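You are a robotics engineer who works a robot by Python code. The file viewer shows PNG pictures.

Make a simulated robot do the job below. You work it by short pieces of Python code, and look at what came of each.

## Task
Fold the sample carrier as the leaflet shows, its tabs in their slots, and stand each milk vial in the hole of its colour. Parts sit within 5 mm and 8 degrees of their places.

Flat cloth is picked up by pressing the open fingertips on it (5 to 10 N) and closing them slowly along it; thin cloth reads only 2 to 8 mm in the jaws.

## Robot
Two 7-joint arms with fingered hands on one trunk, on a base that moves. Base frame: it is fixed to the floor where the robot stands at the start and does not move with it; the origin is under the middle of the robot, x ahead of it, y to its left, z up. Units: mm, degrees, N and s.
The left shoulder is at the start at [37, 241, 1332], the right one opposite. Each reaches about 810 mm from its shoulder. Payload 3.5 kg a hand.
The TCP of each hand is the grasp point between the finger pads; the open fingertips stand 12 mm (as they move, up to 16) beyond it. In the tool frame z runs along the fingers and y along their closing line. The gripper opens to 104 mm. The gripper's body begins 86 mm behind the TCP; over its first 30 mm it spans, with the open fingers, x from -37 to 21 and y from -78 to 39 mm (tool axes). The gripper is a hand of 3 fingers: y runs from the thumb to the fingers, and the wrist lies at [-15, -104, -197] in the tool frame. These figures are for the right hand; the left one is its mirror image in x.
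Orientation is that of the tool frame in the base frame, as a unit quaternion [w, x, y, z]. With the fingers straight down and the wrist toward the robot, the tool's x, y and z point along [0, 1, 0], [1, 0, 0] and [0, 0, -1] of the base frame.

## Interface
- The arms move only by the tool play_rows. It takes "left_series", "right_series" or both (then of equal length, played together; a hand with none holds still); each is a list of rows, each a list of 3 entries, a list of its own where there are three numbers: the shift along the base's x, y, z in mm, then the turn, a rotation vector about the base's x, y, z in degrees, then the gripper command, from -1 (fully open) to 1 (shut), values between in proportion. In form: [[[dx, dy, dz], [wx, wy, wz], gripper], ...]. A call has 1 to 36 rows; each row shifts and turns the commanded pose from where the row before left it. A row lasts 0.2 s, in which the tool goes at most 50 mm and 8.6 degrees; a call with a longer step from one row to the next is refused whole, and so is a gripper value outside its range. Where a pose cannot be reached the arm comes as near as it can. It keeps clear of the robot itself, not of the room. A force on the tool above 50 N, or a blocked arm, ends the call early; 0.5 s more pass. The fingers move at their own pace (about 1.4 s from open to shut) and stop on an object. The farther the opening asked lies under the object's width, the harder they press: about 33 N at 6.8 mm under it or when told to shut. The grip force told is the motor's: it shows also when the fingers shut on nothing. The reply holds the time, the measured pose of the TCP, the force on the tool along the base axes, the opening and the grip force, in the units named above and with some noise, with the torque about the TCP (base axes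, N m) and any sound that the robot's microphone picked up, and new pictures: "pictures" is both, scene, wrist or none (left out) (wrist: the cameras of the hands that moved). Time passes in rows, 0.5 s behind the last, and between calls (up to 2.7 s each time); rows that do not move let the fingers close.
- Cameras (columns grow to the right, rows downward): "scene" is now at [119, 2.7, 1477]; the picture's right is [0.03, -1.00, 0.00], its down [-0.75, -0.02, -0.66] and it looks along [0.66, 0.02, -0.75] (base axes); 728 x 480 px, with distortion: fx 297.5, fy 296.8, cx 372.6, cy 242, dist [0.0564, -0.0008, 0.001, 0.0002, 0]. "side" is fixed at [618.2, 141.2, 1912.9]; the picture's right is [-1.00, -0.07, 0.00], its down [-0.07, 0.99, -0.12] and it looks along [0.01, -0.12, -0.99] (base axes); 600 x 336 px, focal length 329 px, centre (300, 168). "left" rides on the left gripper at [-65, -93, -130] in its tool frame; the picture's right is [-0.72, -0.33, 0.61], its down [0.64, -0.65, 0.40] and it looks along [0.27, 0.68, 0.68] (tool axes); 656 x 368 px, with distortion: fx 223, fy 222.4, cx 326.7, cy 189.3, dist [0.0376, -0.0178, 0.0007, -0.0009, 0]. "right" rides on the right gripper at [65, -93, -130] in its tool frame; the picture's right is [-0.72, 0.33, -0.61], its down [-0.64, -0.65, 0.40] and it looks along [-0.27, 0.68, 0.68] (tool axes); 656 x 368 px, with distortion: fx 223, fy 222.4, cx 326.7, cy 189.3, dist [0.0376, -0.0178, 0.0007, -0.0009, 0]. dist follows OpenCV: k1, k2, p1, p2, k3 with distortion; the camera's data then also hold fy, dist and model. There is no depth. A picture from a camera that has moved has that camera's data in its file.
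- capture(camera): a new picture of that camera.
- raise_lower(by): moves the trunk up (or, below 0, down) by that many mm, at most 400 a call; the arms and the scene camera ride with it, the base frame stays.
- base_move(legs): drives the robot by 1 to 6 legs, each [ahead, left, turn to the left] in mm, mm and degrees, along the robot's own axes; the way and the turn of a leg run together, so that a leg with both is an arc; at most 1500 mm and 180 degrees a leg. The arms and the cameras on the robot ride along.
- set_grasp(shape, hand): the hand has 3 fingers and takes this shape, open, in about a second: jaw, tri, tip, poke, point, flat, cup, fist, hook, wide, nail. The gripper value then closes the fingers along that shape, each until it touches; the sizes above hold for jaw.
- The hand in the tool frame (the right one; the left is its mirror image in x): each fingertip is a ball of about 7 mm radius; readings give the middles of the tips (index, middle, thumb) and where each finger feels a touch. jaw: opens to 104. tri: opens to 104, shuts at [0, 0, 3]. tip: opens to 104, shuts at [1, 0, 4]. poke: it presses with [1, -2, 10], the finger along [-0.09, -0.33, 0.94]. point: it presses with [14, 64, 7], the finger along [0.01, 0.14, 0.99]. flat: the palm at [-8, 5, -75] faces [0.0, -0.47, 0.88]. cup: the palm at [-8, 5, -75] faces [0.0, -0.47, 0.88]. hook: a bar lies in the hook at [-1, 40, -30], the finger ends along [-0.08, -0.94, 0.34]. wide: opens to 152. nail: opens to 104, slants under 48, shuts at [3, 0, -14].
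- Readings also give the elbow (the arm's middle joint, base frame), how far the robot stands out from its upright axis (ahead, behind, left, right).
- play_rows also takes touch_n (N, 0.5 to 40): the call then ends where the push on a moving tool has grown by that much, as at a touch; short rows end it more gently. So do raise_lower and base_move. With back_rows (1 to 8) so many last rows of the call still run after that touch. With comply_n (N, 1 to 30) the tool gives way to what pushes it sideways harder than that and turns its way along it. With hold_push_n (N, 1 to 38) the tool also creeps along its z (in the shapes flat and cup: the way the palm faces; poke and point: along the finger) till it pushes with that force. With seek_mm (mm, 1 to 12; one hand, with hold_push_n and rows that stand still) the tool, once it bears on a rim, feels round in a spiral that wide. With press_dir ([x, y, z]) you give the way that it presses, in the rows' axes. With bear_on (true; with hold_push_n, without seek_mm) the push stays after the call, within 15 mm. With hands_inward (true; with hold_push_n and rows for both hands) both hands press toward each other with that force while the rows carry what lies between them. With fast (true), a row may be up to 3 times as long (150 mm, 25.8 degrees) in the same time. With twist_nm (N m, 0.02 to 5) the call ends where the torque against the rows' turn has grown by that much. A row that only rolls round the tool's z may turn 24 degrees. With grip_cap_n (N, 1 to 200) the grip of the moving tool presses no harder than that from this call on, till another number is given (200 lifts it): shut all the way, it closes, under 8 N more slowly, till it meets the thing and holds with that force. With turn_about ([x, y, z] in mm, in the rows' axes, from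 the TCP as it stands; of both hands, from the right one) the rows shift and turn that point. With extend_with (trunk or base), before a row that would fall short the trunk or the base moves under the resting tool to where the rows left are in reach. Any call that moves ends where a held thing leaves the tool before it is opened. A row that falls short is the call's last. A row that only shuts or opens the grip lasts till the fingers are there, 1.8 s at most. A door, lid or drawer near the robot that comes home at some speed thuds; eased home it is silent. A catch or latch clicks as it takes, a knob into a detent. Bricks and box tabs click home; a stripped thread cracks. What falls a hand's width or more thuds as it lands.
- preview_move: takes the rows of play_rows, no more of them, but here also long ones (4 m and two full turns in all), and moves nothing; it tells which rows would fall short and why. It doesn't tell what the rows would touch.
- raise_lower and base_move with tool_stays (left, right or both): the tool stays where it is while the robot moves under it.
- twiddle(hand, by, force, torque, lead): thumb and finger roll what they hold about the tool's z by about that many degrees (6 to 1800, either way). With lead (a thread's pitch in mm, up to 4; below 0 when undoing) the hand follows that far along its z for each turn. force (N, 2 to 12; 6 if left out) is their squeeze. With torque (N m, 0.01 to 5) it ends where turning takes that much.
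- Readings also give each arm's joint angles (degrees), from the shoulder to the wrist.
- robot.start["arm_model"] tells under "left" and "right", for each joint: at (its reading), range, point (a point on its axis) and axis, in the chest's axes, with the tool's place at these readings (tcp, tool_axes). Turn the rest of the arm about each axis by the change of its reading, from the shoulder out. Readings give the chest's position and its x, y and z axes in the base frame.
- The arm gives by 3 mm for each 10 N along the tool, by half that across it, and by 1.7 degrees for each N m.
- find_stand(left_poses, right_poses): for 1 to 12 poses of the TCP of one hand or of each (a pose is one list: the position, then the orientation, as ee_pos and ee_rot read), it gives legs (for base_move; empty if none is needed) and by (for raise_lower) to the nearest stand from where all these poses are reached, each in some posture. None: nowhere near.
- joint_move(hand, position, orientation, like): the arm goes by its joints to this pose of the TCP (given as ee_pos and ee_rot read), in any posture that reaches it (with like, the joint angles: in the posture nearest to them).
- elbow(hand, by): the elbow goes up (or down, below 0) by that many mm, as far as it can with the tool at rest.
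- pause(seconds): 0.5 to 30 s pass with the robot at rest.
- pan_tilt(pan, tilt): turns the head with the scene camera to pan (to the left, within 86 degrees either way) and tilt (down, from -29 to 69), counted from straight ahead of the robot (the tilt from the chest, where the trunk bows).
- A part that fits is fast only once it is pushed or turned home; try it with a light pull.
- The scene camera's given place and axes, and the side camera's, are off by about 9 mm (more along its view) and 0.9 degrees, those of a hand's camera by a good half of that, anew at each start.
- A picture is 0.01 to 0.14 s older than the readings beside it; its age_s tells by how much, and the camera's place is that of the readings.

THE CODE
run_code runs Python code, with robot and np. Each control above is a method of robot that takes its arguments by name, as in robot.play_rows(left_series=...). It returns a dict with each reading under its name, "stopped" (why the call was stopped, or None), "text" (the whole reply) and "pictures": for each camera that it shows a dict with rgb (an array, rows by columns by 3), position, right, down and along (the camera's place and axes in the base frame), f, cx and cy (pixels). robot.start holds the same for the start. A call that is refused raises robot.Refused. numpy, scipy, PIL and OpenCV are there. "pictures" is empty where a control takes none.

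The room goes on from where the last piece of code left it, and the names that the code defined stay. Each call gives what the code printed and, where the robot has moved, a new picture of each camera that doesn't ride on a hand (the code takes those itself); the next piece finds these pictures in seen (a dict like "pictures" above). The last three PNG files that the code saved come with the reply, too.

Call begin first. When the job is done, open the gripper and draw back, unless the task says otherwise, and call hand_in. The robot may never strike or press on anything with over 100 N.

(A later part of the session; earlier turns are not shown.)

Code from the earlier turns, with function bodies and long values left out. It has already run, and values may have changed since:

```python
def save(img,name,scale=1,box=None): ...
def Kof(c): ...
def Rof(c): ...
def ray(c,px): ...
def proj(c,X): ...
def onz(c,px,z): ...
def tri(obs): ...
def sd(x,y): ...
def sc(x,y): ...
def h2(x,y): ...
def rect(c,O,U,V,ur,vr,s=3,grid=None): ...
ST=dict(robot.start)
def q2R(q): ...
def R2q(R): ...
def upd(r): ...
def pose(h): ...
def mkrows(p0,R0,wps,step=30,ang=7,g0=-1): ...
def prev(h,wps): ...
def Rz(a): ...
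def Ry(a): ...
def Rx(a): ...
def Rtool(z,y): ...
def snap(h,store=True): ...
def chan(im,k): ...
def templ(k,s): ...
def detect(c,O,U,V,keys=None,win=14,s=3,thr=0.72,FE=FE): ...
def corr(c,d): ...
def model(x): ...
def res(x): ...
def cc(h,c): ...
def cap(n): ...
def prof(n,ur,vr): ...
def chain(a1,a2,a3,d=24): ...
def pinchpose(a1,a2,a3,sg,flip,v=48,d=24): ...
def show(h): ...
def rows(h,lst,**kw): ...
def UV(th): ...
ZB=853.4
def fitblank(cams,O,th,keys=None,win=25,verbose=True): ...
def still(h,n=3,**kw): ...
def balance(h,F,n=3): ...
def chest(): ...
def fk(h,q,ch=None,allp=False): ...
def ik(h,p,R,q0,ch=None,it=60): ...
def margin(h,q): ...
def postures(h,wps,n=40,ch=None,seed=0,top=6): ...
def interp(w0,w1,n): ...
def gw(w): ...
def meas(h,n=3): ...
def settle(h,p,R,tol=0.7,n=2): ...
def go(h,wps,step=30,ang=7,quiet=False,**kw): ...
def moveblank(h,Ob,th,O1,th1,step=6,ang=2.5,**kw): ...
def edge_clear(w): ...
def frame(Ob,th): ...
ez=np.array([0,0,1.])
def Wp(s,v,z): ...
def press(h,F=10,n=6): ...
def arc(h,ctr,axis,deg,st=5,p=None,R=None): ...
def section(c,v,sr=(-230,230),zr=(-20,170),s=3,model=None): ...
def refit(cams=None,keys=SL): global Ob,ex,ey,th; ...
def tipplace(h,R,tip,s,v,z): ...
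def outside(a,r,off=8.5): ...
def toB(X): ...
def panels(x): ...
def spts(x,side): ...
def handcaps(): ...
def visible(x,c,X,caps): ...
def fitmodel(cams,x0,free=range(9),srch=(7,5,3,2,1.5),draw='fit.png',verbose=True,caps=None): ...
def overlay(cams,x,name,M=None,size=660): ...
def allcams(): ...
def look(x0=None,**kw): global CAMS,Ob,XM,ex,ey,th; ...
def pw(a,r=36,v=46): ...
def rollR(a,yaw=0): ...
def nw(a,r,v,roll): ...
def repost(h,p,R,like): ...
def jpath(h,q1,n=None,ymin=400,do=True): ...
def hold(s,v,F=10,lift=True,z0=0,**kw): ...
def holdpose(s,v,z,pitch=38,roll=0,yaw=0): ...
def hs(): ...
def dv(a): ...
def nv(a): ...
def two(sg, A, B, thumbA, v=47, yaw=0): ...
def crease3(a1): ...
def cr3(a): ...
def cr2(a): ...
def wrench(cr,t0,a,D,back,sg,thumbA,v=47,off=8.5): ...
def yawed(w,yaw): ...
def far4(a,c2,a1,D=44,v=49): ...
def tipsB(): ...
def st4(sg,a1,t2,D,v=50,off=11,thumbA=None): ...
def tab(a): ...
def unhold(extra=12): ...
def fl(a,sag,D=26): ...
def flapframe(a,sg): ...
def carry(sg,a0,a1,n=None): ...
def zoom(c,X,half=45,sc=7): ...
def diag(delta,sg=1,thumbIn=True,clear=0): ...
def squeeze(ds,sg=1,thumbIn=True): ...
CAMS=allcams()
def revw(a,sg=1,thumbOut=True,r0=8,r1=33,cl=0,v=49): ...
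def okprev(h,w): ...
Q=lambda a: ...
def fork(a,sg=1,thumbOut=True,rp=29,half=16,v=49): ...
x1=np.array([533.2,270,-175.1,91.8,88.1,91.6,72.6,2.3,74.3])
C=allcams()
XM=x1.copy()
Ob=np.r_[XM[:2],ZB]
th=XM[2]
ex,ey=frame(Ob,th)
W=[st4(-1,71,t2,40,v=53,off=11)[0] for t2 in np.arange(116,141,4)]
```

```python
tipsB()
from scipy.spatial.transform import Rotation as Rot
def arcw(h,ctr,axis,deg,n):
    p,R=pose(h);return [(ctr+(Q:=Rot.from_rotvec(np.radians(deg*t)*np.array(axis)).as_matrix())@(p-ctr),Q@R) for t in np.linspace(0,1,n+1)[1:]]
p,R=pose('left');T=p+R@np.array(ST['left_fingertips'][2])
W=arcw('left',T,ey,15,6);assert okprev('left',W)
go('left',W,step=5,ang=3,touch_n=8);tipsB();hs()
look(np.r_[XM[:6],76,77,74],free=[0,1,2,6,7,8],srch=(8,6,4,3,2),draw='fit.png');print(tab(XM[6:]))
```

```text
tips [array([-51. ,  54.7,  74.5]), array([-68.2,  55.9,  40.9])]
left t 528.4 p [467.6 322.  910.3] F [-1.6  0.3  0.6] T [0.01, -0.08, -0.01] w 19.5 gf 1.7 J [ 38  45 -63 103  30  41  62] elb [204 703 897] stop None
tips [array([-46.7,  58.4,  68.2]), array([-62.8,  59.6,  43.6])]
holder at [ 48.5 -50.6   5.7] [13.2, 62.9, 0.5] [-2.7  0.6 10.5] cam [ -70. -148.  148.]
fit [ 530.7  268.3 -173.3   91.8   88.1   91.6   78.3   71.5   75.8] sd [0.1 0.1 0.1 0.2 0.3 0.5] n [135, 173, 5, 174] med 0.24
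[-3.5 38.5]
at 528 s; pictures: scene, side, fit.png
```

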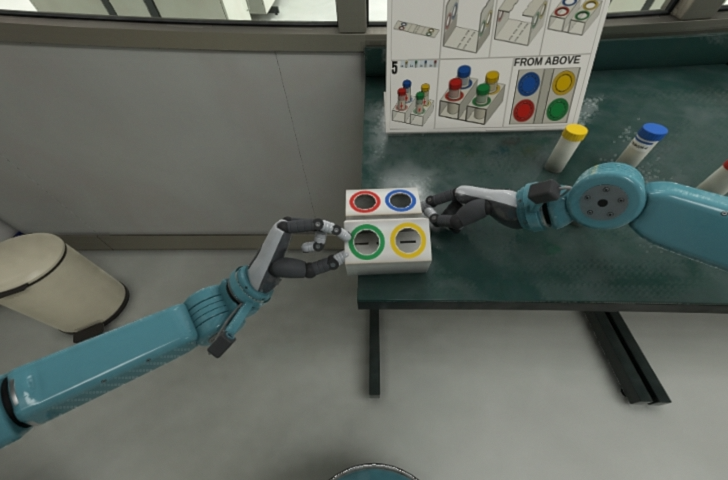

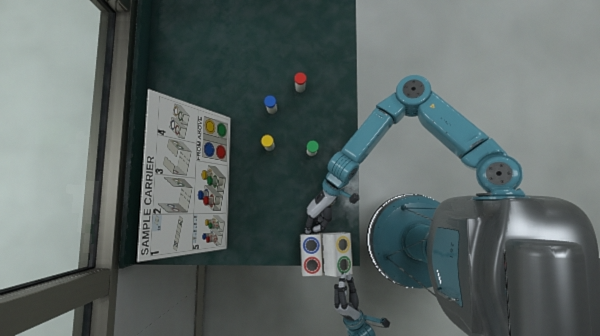

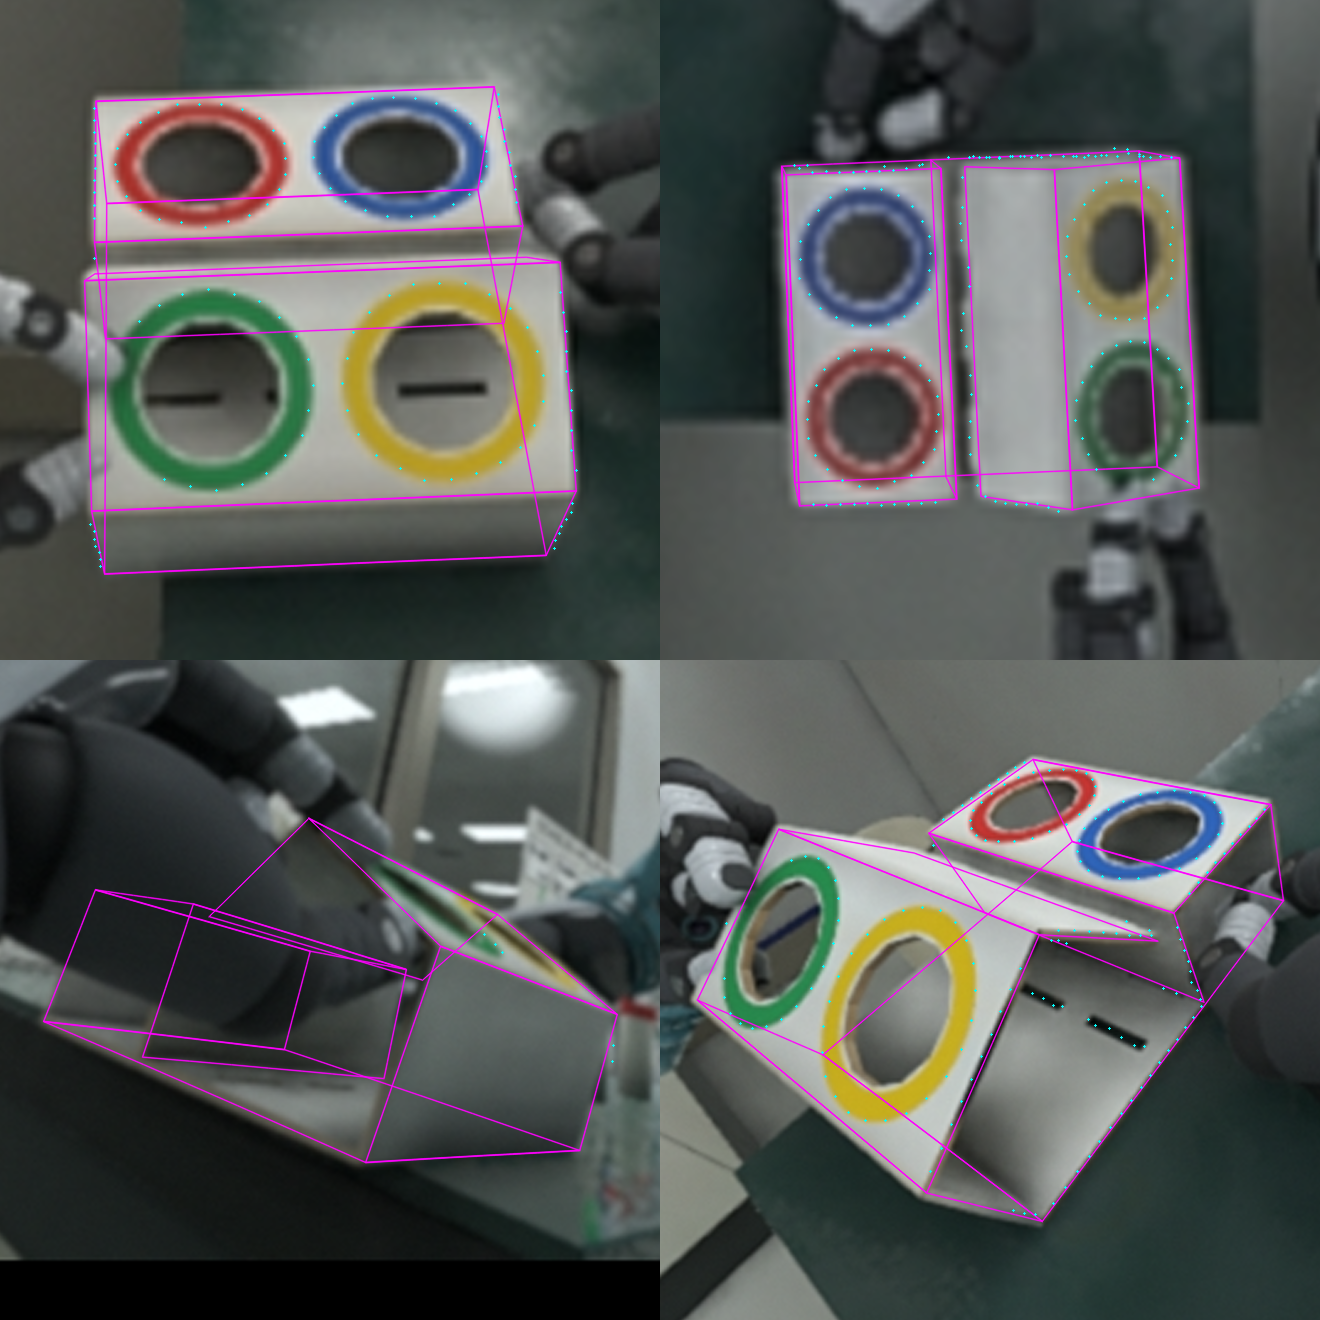

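```python
p,R=pose('left');T=p+R@np.array(ST['left_fingertips'][2])
W=arcw('left',T,ey,-26,8);W=[(a-2*ey,b) for a,b in W];assert okprev('left',W)
go('left',W,step=5,ang=4);tipsB()
p,R=pose('left')
go('left',[(p,R,gw(30))],quiet=True);still('left',2);tipsB()
go('left',[(p+30*ey,R)],step=8,touch_n=4);tipsB()
look(np.r_[XM[:6],73,52,74],free=[0,1,2,6,7,8],srch=(8,6,4,3,2),draw='fit.png');print(tab(XM[6:]));hs()
```

```text
left t 530.4 p [460.  317.9 910.5] F [-0.6 -0.4  0.7] T [0.0, 0.03, 0.02] w 22.1 gf 0.6 J [ 42  40 -63  93  16  58  54] elb [226 683 894] stop None
tips [array([-59.4,  52.8,  75.6]), array([-69. ,  54.4,  39. ])]
left t 532.6 p [460.6 317.7 910.8] F [2.5 0.3 0.6] T [0.0, -0.06, 0.01] w 34.2 gf 9.6 J [ 42  40 -63  93  16  58  54] elb [226 679 892] stop None
tips [array([-58.2,  54.1,  79.5]), array([-69.4,  54.7,  34.9])]
   >> ['stopped in row 4 (left hand): the held thing left the tool; the commanded pose is now the measured one']
left t 534.1 p [457.2 336.1 910.6] F [-0.6 -0.9 -0.6] T [-0.02, 0.0, 0.02] w 28.8 gf 0.0 J [ 43  43 -64  93  18  60  54] elb [225 694 901] stop stopped in row 4 (left hand): the held thing left the tool; the commanded pose is now the measured one
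tips [array([-59.1,  72.1,  78.3]), array([-70.7,  73.4,  34.7])]
fit [ 531.3  269.2 -174.    91.8   88.1   91.6   78.5   44.7   75.3] sd [0.1 0.1 0.1 0.2 0.3 0.2] n [150, 169, 17, 204] med 0.24
[ 3.2 76.4]
holder at [ 48.2 -51.8   7.2] [14.2, 62.9, -0.2] [-1.  -0.3 10.5] cam [ -69. -151.  149.]
at 534 s; pictures: scene, side, fit.png
```

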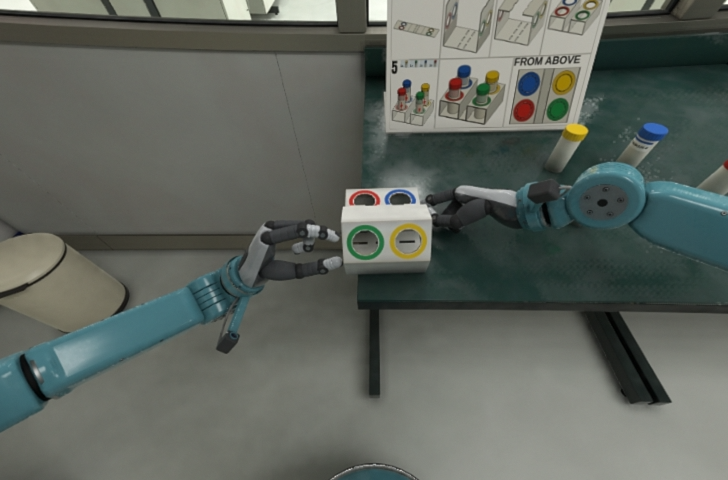

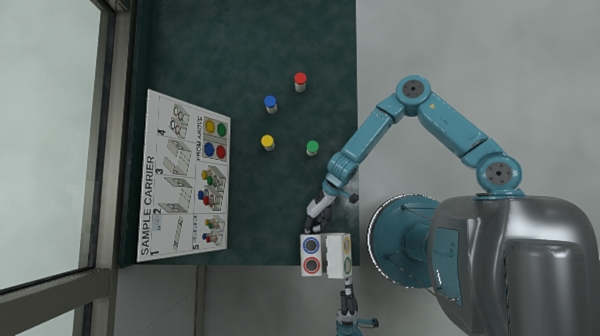

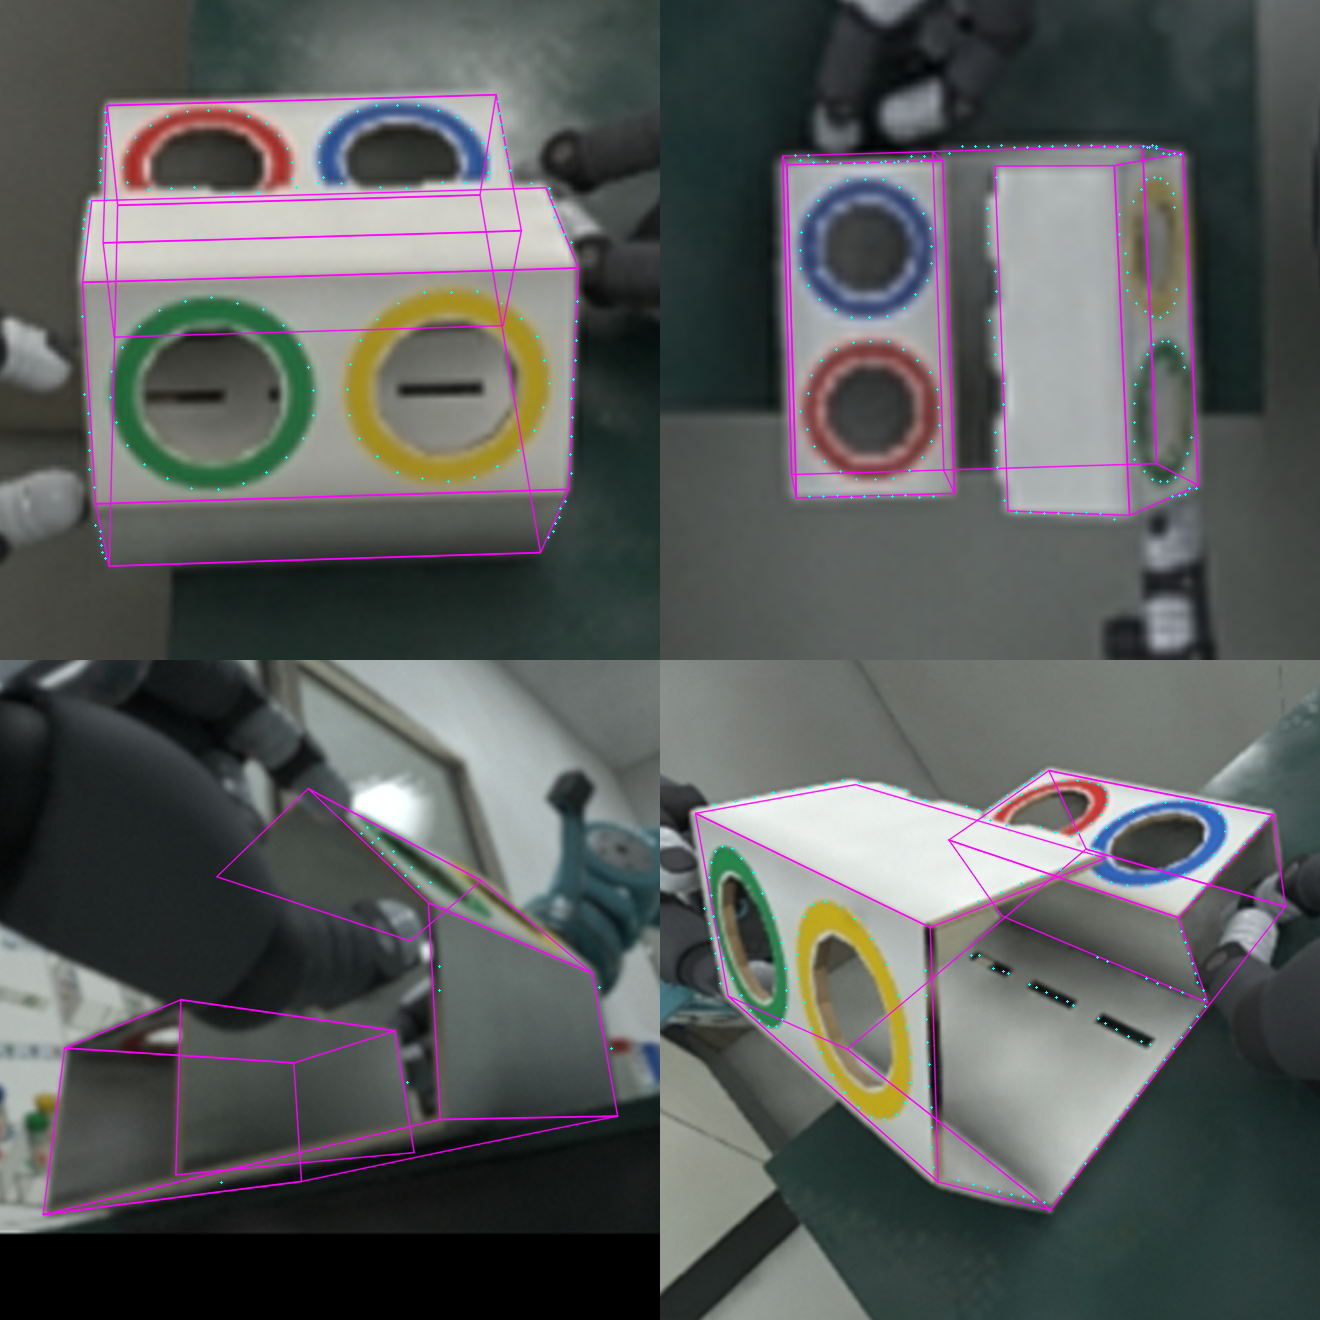

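```python
def forkY(a,v=50,tilt=12,rp=29,half=16):
    p,R,g=fork(a,-1,False,rp=rp,half=half,v=v)
    c_=p+R@np.array([0,-0.4,3.4]);R2=R@Rx(-tilt)
    return (c_-R2@np.array([0,-0.4,3.4]),R2,g)
w=forkY((90,90,90));print('z axis',(w[1][:,2]@np.array([ex,ey,ez]).T).round(2),'y',(w[1][:,1]@np.array([ex,ey,ez]).T).round(2))
a0=XM[6:].copy()
path=[a0,(79,58,86),(82,69,94),(88,80,97),(89.3,85.3,95),(90,90,90)]
for i in range(len(path)-1):
    for t in (0,.5):
        a=np.array(path[i])*(1-t)+np.array(path[i+1])*t;t3=a.sum();m=cr3(a)+29*dv(t3)-6.5*nv(t3)
        print(a.round(),round(t3),'tab s,z',(tab(a)*[-1,1]),'index',(m*[-1,1]).round(1),'cr3',(cr3(a)*[-1,1]).round())
W=[forkY(a)[:2] for a in path]
print(prev('left',[(W[0][0]+30*ey,W[0][1])]+W))
_=postures('left',W)
```

```text
z axis [ 0.21 -0.98  0.  ] y [0.98 0.21 0.  ]
[78. 45. 75.] 198 tab s,z [-3.2 76.4] index [-17.7  88.1] cr3 [-47.  91.]
[79. 51. 81.] 211 tab s,z [-1.5 63.3] index [-13.2  77.8] cr3 [-41.  87.]
[79 58 86] 223 tab s,z [-2.2 50.5] index [-10.5  67.2] cr3 [-36.  82.]
[80. 64. 90.] 234 tab s,z [-3.2 39.4] index [-8.2 57.3] cr3 [-31.  77.]
[82 69 94] 245 tab s,z [-5.9 29. ] index [-7.4 47.6] cr3 [-26.  71.]
[85. 74. 96.] 255 tab s,z [-7.6 18.7] index [-5.8 37.3] cr3 [-20.  64.]
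[88. 80. 97.] 265 tab s,z [-10.8   9.2] index [-5.8 27.2] cr3 [-15.  56.]
[89. 83. 96.] 267 tab s,z [-11.5   5.8] index [-5.9 23.6] cr3 [-14.  52.]
[89. 85. 95.] 270 tab s,z [-12.5   2.5] index [-6.1 20. ] cr3 [-13.  49.]
[90. 88. 92.] 270 tab s,z [-12.2  -0.3] index [-5.7 17.3] cr3 [-12.  46.]
every row is in reach
left fingertips at the last pose, as now bent (base frame): [[536.0, 324.0, 867.0], [495.0, 368.0, 858.0], [493.0, 311.0, 867.0]]
26 [ 45  33 -64  85  28  63  50] [248. 652. 882.] -> [  5  12 -17 117  58 -24  44] [ 89. 555. 803.]
26 [ 36  28 -48  85  12  59  61] [223. 629. 854.] -> [  9  23 -26 117  41 -14  69] [108. 606. 817.]
26 [  75   34 -111   85   63   82   30] [325. 661. 969.] -> [  74   47 -110  117  117   49   33] [284. 714. 984.]
26 [ 35  27 -47  85  10  59  63] [220. 625. 851.] -> [ 10  24 -27 117  38 -13  73] [110. 611. 819.]
26 [ 33  25 -42  85   6  59  66] [214. 617. 844.] -> [ 11  26 -29 117  31 -12  81] [114. 619. 823.]
26 [ 23  10 -19  85 -25  62  87] [184. 548. 813.] -> [ 17  33 -38 117 -12 -10 130] [135. 651. 841.]
at 534 s; pictures: scene, side
```

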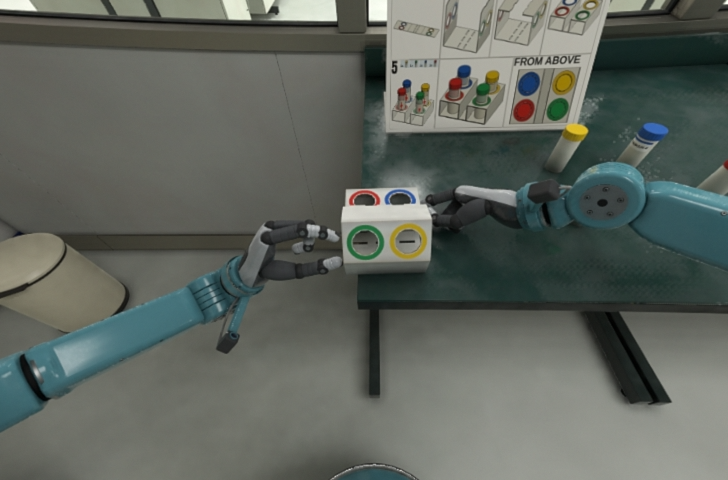

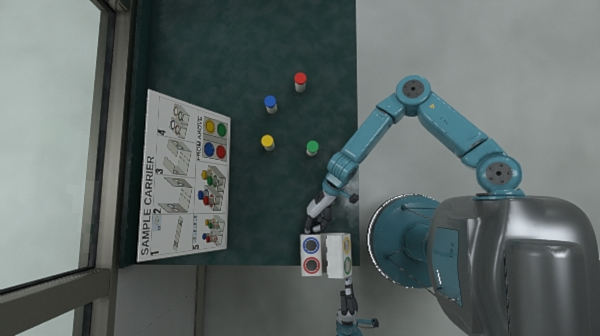

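```python
w=forkY(XM[6:],v=50,tilt=10)
p,R=pose('left')
go('left',[(p+12*ey,R),(w[0]+32*ey,w[1],w[2])],step=15,ang=6);tipsB()
go('left',[w],step=6,touch_n=2);tipsB()
look(free=[0,1,2,6,7,8],srch=(4,3,2),draw='fit.png')
a=XM[6:];m=cr3(a)+29*dv(a.sum());print('flap point',(m*[-1,1]).round(1))
```

```text
left t 535.5 p [504.3 353.1 934.9] F [-0.1 -1.   0.9] T [-0.02, 0.03, -0.03] w 15.4 gf 0.0 J [ 43  37 -60  86  25  64  56] elb [233 668 888] stop None
tips [array([-14.2,  84.8,  96.3]), array([-22.3,  81.9,  68.4])]
left t 537.5 p [505.5 320.1 933.9] F [-0.2 -0.4 -0.6] T [-0.01, 0.06, -0.02] w 15.7 gf 0.2 J [ 44  33 -61  85  24  61  54] elb [242 650 879] stop None
tips [array([-16.2,  52.4,  96. ]), array([-24.6,  47.9,  66.3])]
fit [ 531.4  269.  -173.9   91.8   88.1   91.6   78.3   44.7   75.2] sd [0.1 0.1 0.  0.2 0.3 0.2] n [140, 168, 10, 206] med 0.24
flap point [-19.9  82.1]
at 537 s; pictures: scene, side, fit.png
```

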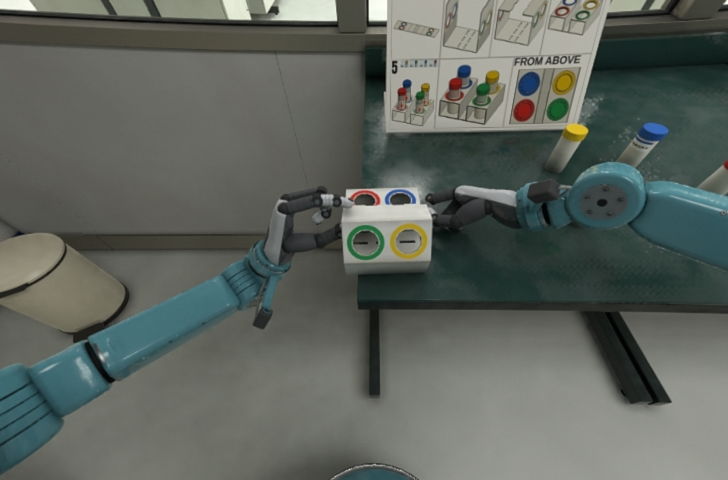

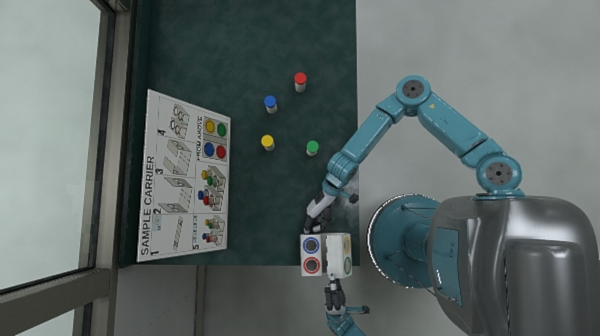

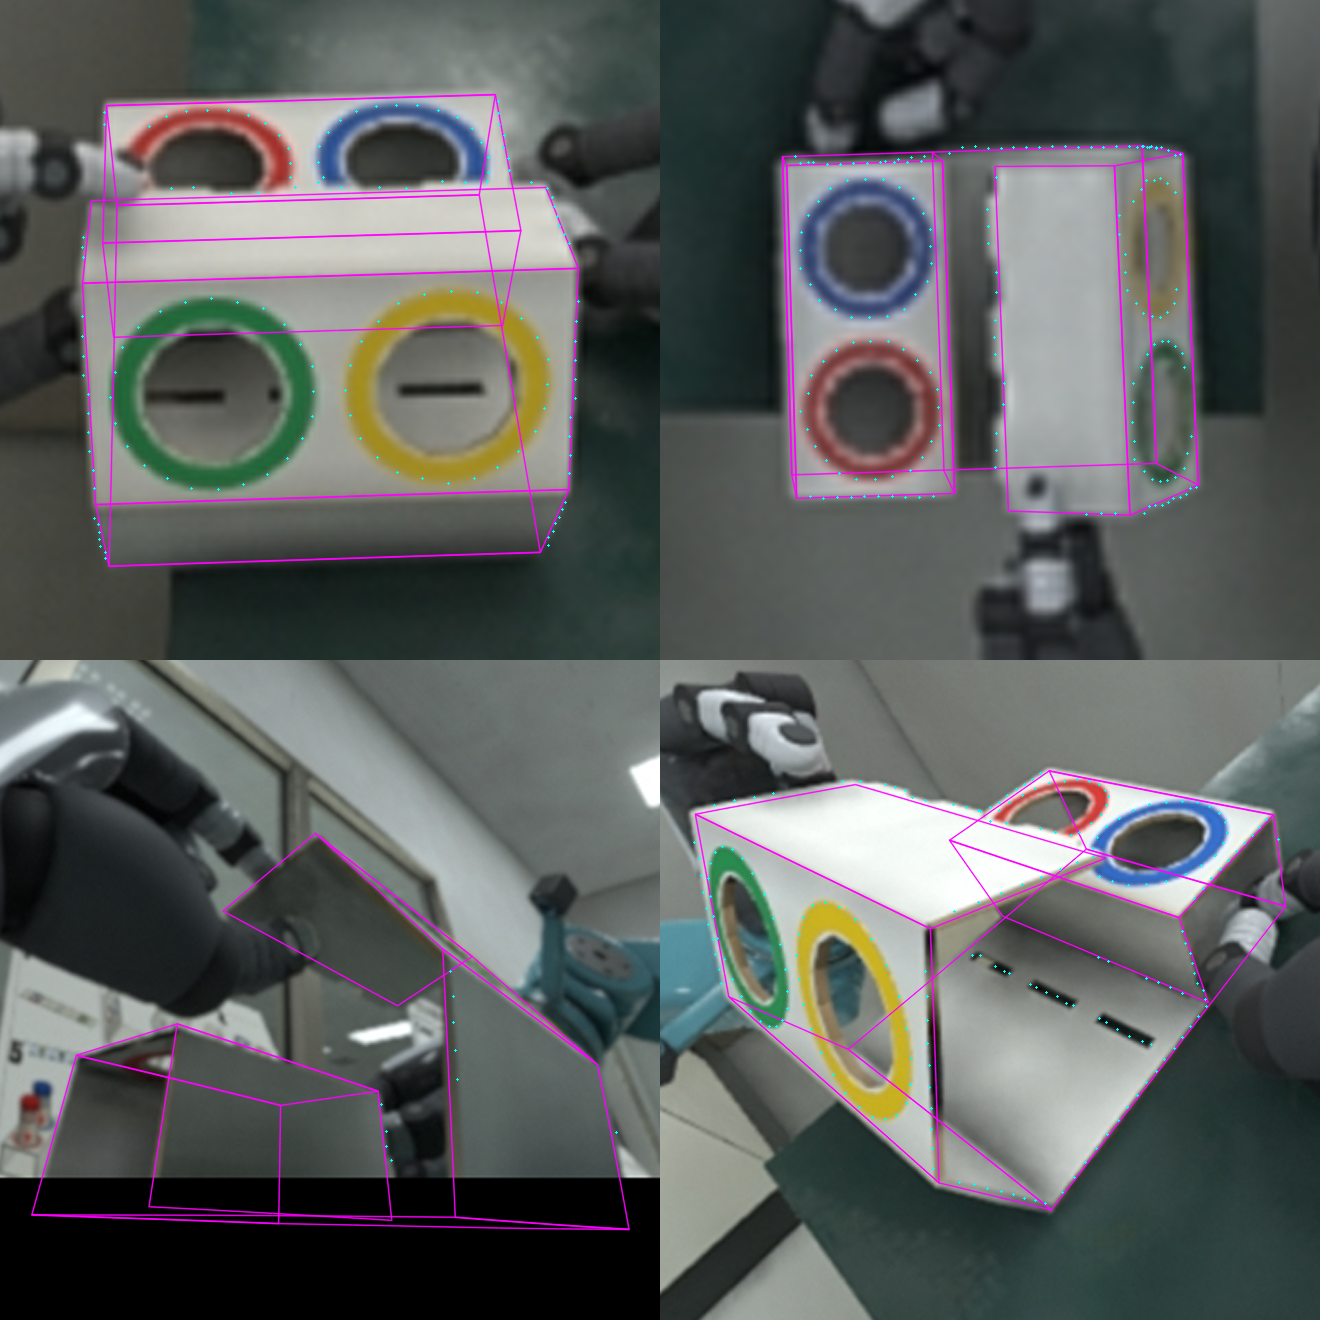

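```python
rows('left',[[[0,0,0],[0,0,0],1]]*3,grip_cap_n=12);tipsB()
look(free=[0,1,2,6,7,8],srch=(4,3,2),draw=None)
t=(80,64,88)
w=carry(-1,XM[6:],t);assert okprev('left',w)
go('left',w,step=5,ang=3,touch_n=8);tipsB();hs()
look(np.r_[XM[:6],t],free=[0,1,2,6,7,8],draw='fit.png');print(sum(XM[6:]),tab(XM[6:]))
```

```text
left t 539.0 p [505.9 319.9 934.4] F [0.7 0.5 1.2] T [0.0, -0.01, 0.0] w 0.0 gf 11.9 J [ 44  33 -61  85  24  60  54] elb [242 651 880] stop None
tips [array([-19.1,  50.5,  86.5]), array([-21.9,  50.6,  73.5])]
fit [ 531.3  268.9 -173.9   91.8   88.1   91.6   78.3   45.    77.9] sd [0.1 0.1 0.1 0.2 0.3 0.3] n [144, 168, 6, 203] med 0.24
left t 542.6 p [512.  319.7 907.5] F [ 0.5 -0.6  1.6] T [-0.03, 0.01, -0.01] w 0.0 gf 11.7 J [ 34  37 -57  99  40  37  58] elb [200 670 869] stop None
tips [array([-11.1,  49.9,  59.4]), array([-19.2,  49.9,  48.6])]
holder at [ 48.3 -51.5   6.5] [14.0, 63.0, 0.4] [-0.9  1.3  9.7] cam [ -69. -151.  149.]
fit [ 531.1  268.7 -173.7   91.8   88.1   91.6   78.4   66.5   86.8] sd [0.1 0.1 0.  0.2 0.3 1. ] n [148, 172, 34, 182] med 0.25
231.6831158565355 [ 2.8 39.5]
at 543 s; pictures: scene, side, fit.png
```

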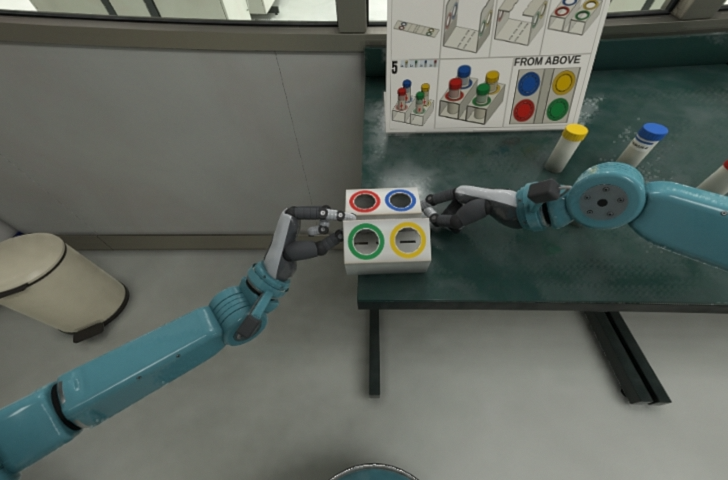

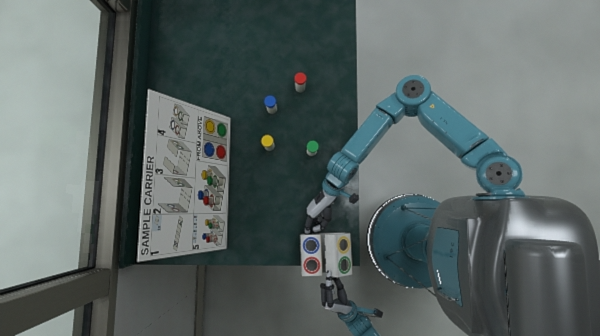

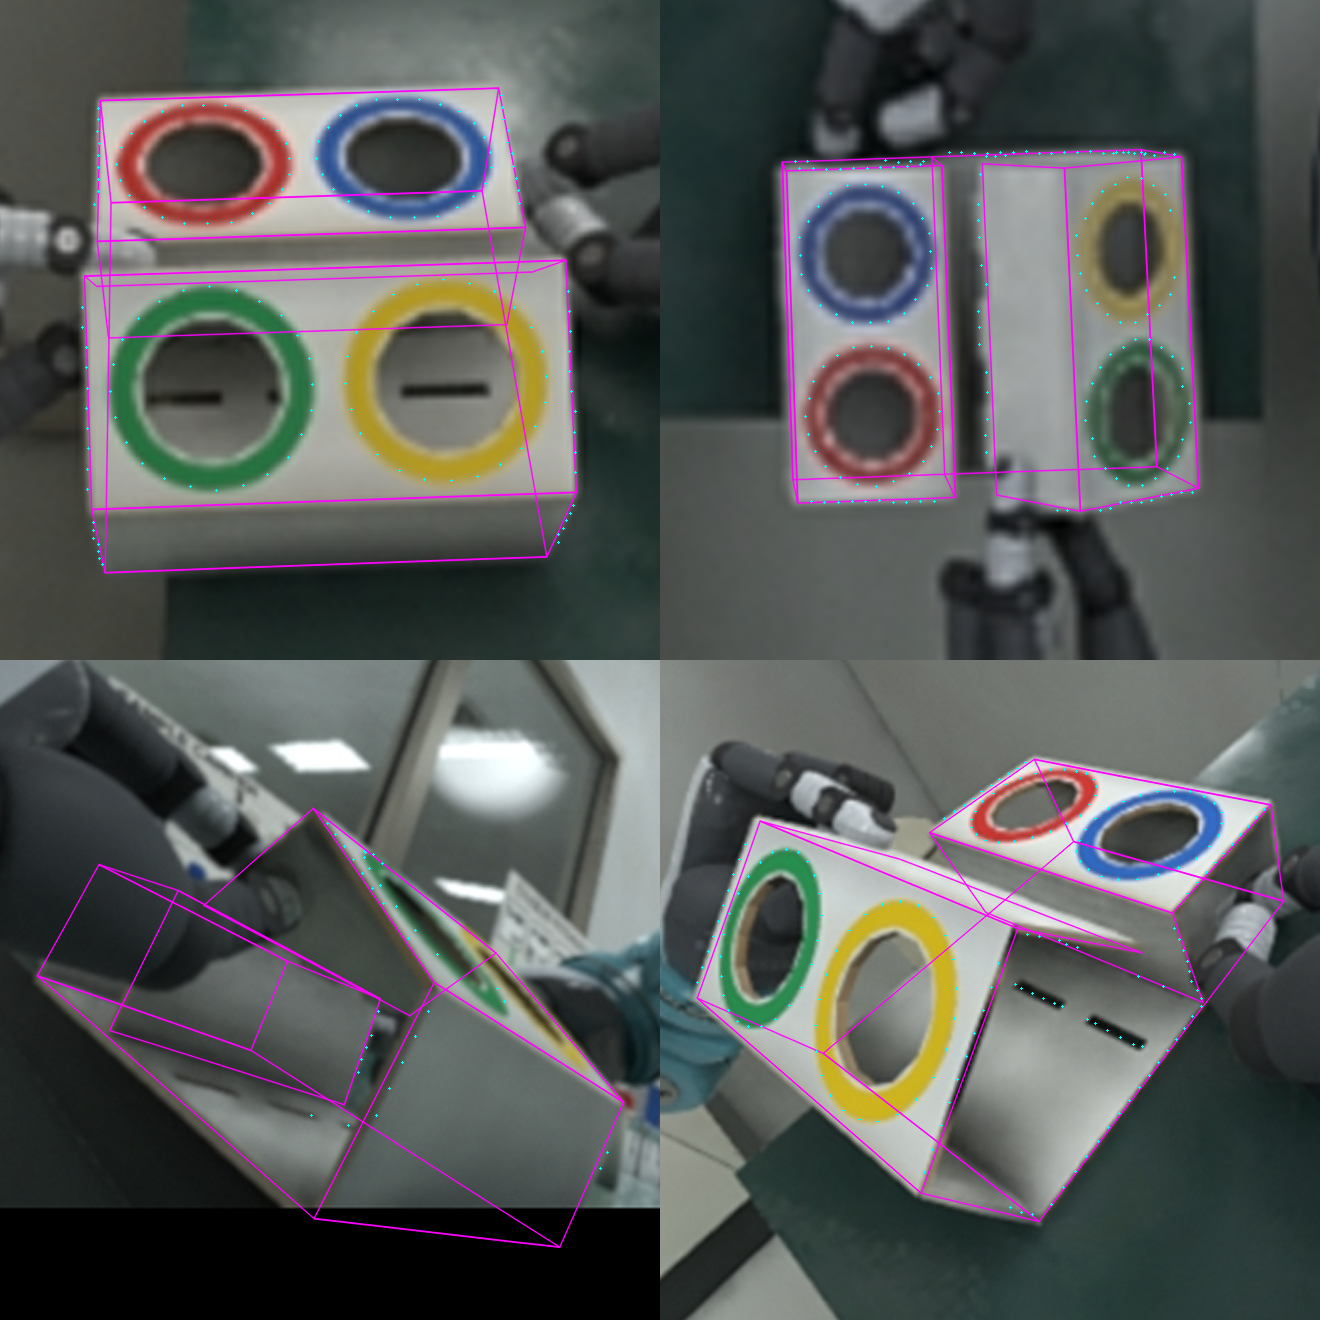

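```python
t=(88,80,96.5)
w=carry(-1,XM[6:],t);assert okprev('left',w)
go('left',w,step=5,ang=3,touch_n=5);tipsB();hs()
look(np.r_[XM[:6],t],free=[0,1,2,6,7,8],draw='fit.png');print(sum(XM[6:]),tab(XM[6:]))
save(zoom(CAMS[3],Wp(-12,-40,10),60,8),'r.png',1)
save(zoom(CAMS[2],Wp(-12,30,10),70,7),'l.png',1)
```

```text
left t 545.5 p [514.2 320.2 880.2] F [-0.7 -1.   1.4] T [0.02, -0.02, 0.02] w 0.0 gf 12.3 J [ 15  29 -32 114  64  -3  46] elb [129 634 831] stop None
tips [array([-6.7, 49.9, 28.5]), array([-18.8,  50.4,  25.1])]
holder at [ 49.5 -52.1   7.6] [14.1, 63.7, -1.4] [-0.3  1.6  9.6] cam [ -70. -150.  149.]
fit [ 531.3  268.7 -173.8   91.8   88.1   91.6   78.7   89.7  105.1] sd [0.1 0.1 0.1 0.2 0.2 1.5] n [150, 160, 97, 162] med 0.25
273.44688857852907 [24.8  7.9]
at 546 s; pictures: scene, side, fit.png, r.png, l.png
```

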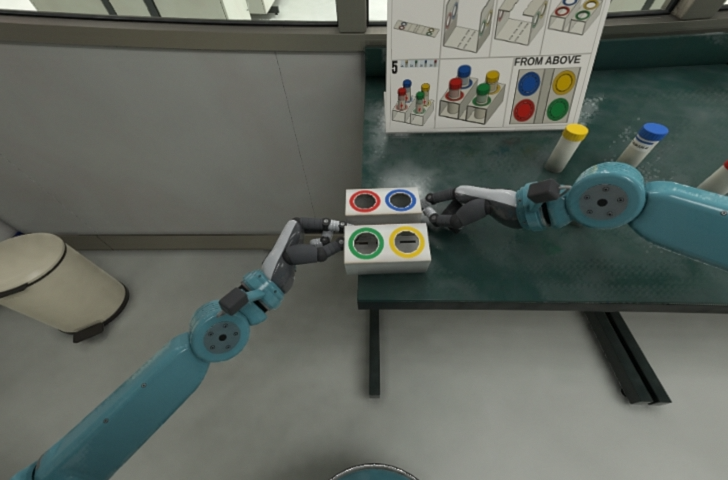

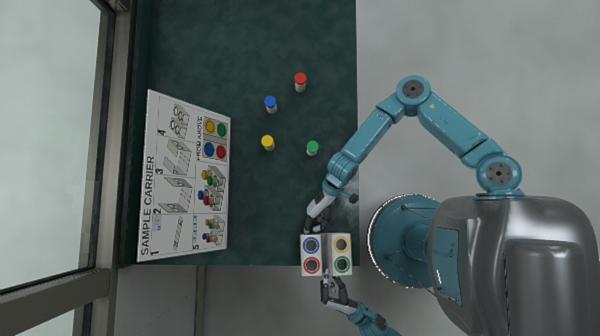

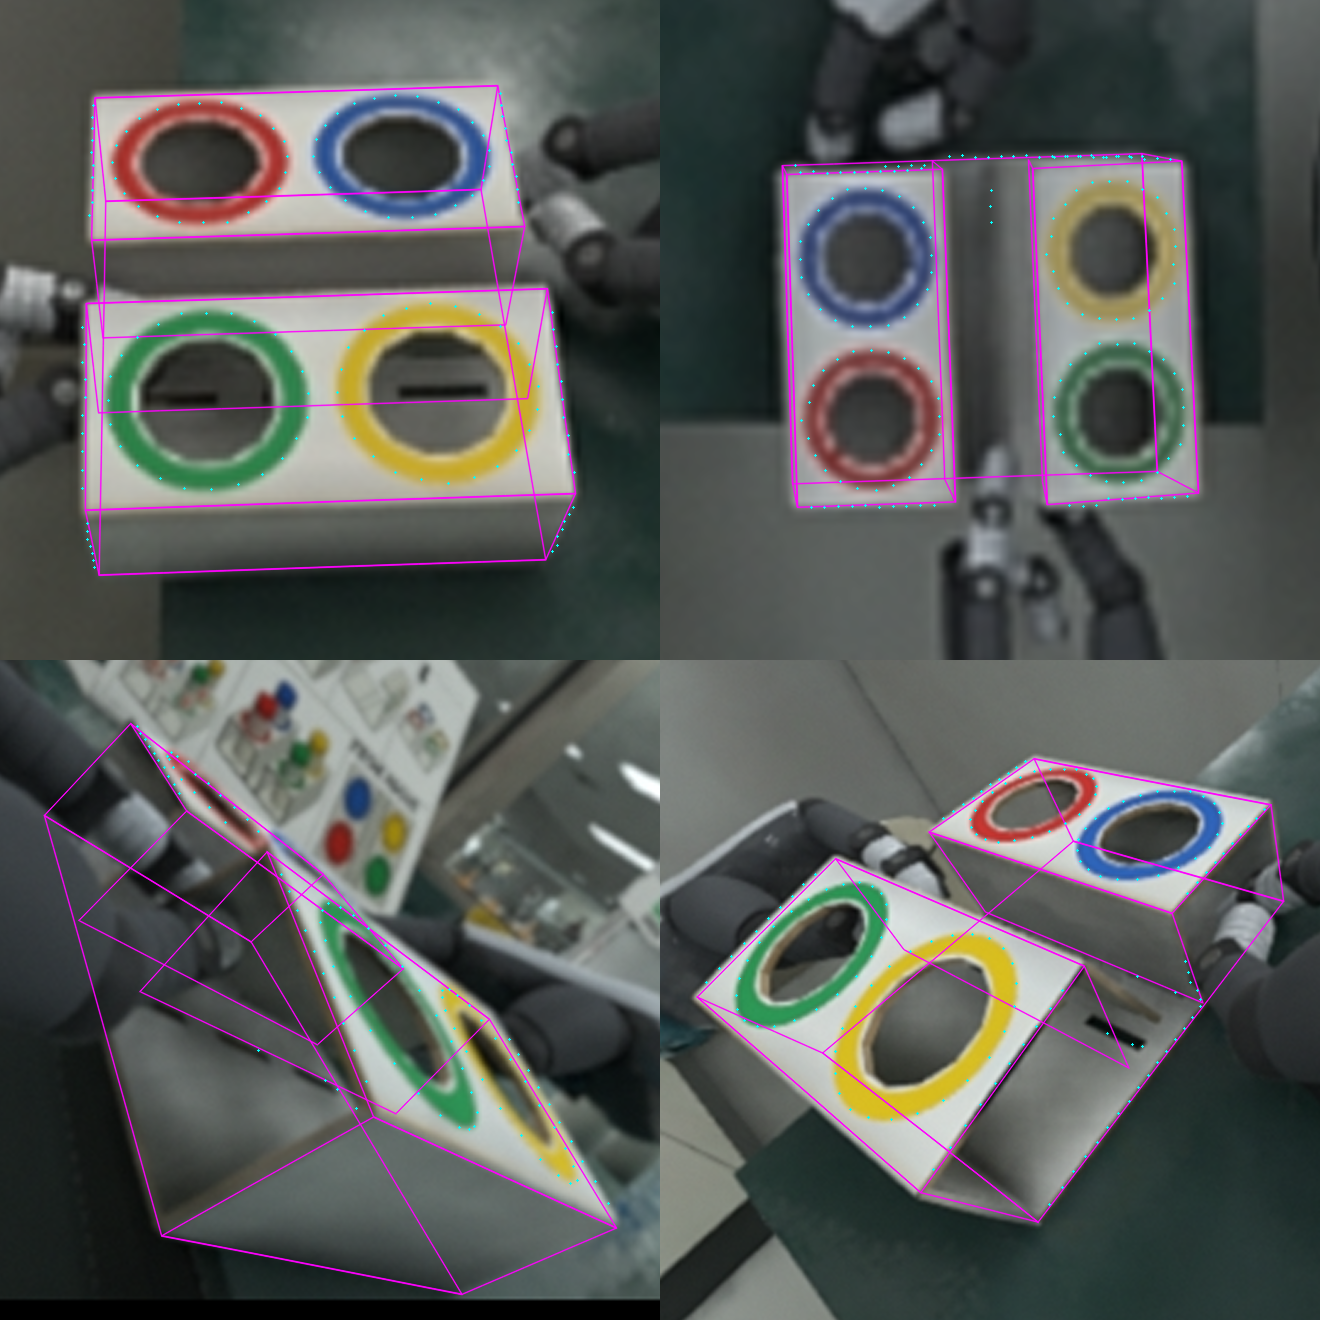

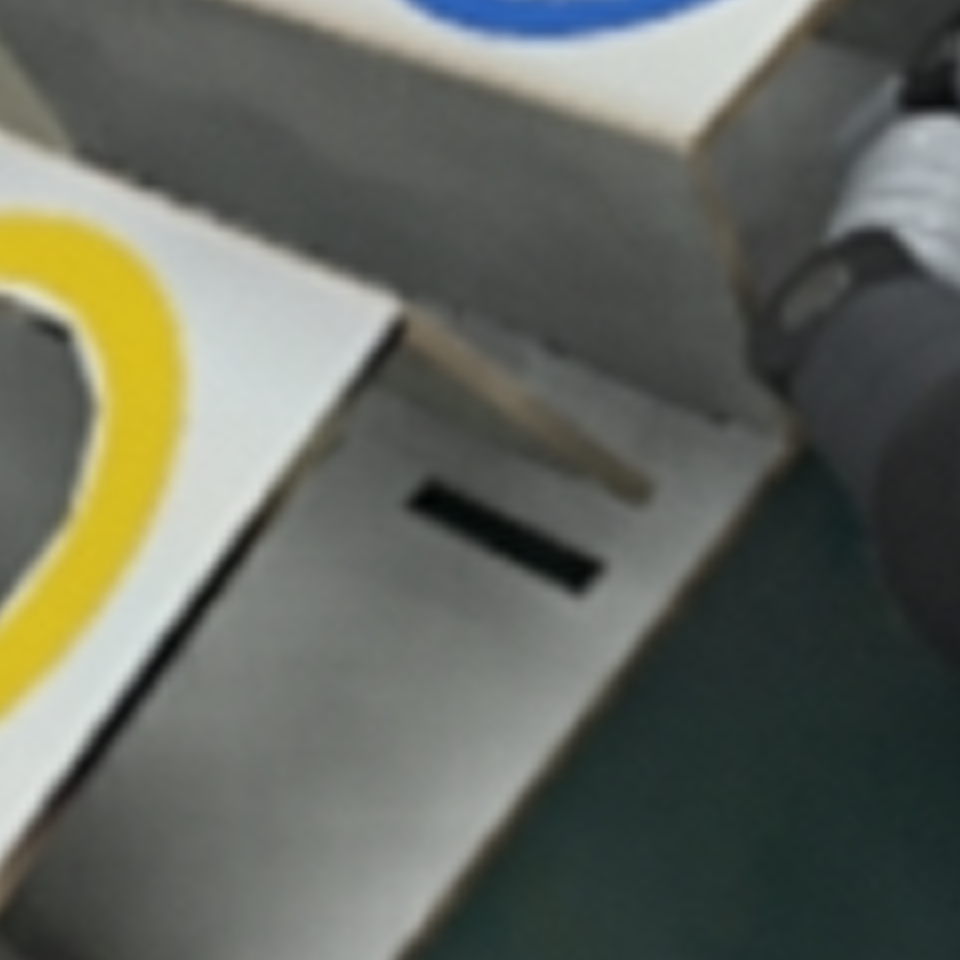

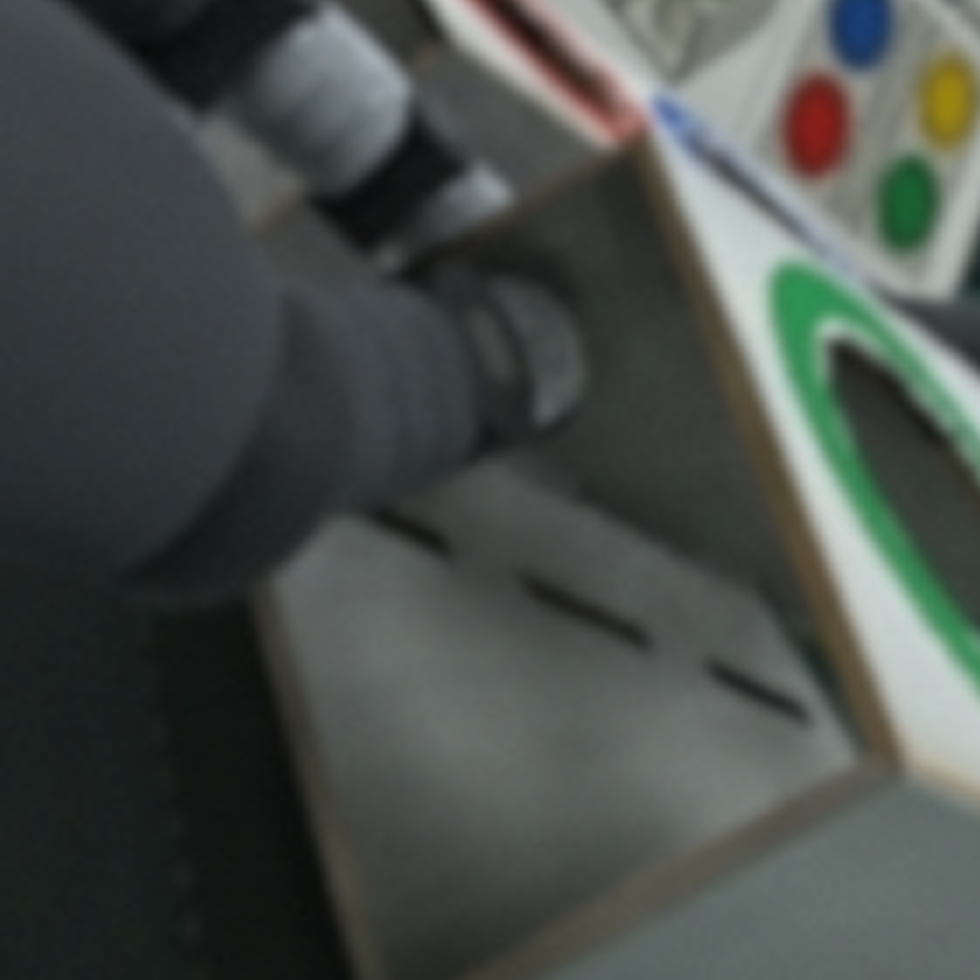

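```python
look(np.r_[XM[:6],78.7,89.7,83],free=[0,1,2,6,7,8],srch=(5,3,2),draw=None);print(sum(XM[6:]),tab(XM[6:]),ST['left_fingertips'])
rows('left',[[[0,0,0],[0,0,0],1]]*2,grip_cap_n=18);tipsB()
def pinchpt():
    p,R=pose('left');f=np.array(ST['left_fingertips']);return p+R@((f[0]+f[2])/2)
W=arcw('left',pinchpt(),ey,14,7);assert okprev('left',W)
go('left',W,step=5,ang=2.5,touch_n=6);tipsB();hs();print(ST['left_fingertips'])
look(np.r_[XM[:6],83,85,91],free=[0,1,2,6,7,8],draw='fit.png');print(sum(XM[6:]),tab(XM[6:]))
save(section(CAMS[3],-60,(-90,30),(-20,70),8,[(-1,XM[6:9])]),'sec.png',1)
```

```text
fit [ 531.3  268.6 -173.8   91.8   88.1   91.6   78.7   89.6   90.5] sd [0.1 0.1 0.1 0.2 0.2 0.5] n [150, 179, 103, 171] med 0.25
258.8537965579902 [13.   8.7] [[-1.0, 4.0, 3.9], [8.2, -2.6, -59.6], [0.6, -8.1, 1.3]]
left t 546.3 p [514.5 320.1 880.2] F [-0.6 -0.4  1.9] T [0.03, -0.02, -0.02] w 0.0 gf 17.9 J [ 15  29 -32 114  64  -3  46] elb [129 632 832] stop None
tips [array([-6.6, 49.8, 28.5]), array([-18.6,  50.3,  25.1])]
left t 548.1 p [515.6 320.5 879.8] F [-1.1 -1.  -0.2] T [-0.05, -0.04, -0.05] w 0.0 gf 18.5 J [  8  13 -16 120  50 -31  59] elb [100 561 804] stop None
tips [array([-5.2, 50.1, 26.9]), array([-17.4,  50. ,  25.6])]
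holder at [ 47.2 -53.    7.2] [13.6, 61.1, -0.7] [-0.1  0.7  8.6] cam [ -69. -150.  149.]
[[-1.0, 4.0, 3.9], [8.2, -2.6, -59.6], [1.6, -7.8, 1.9]]
fit [ 531.5  269.2 -174.2   91.8   88.1   91.6   78.6   91.4   87.9] sd [0.1 0.1 0.1 0.2 0.2 0.5] n [149, 174, 122, 170] med 0.25
257.8337363062577 [12.   7.3]
at 548 s; pictures: scene, side, fit.png, sec.png
```

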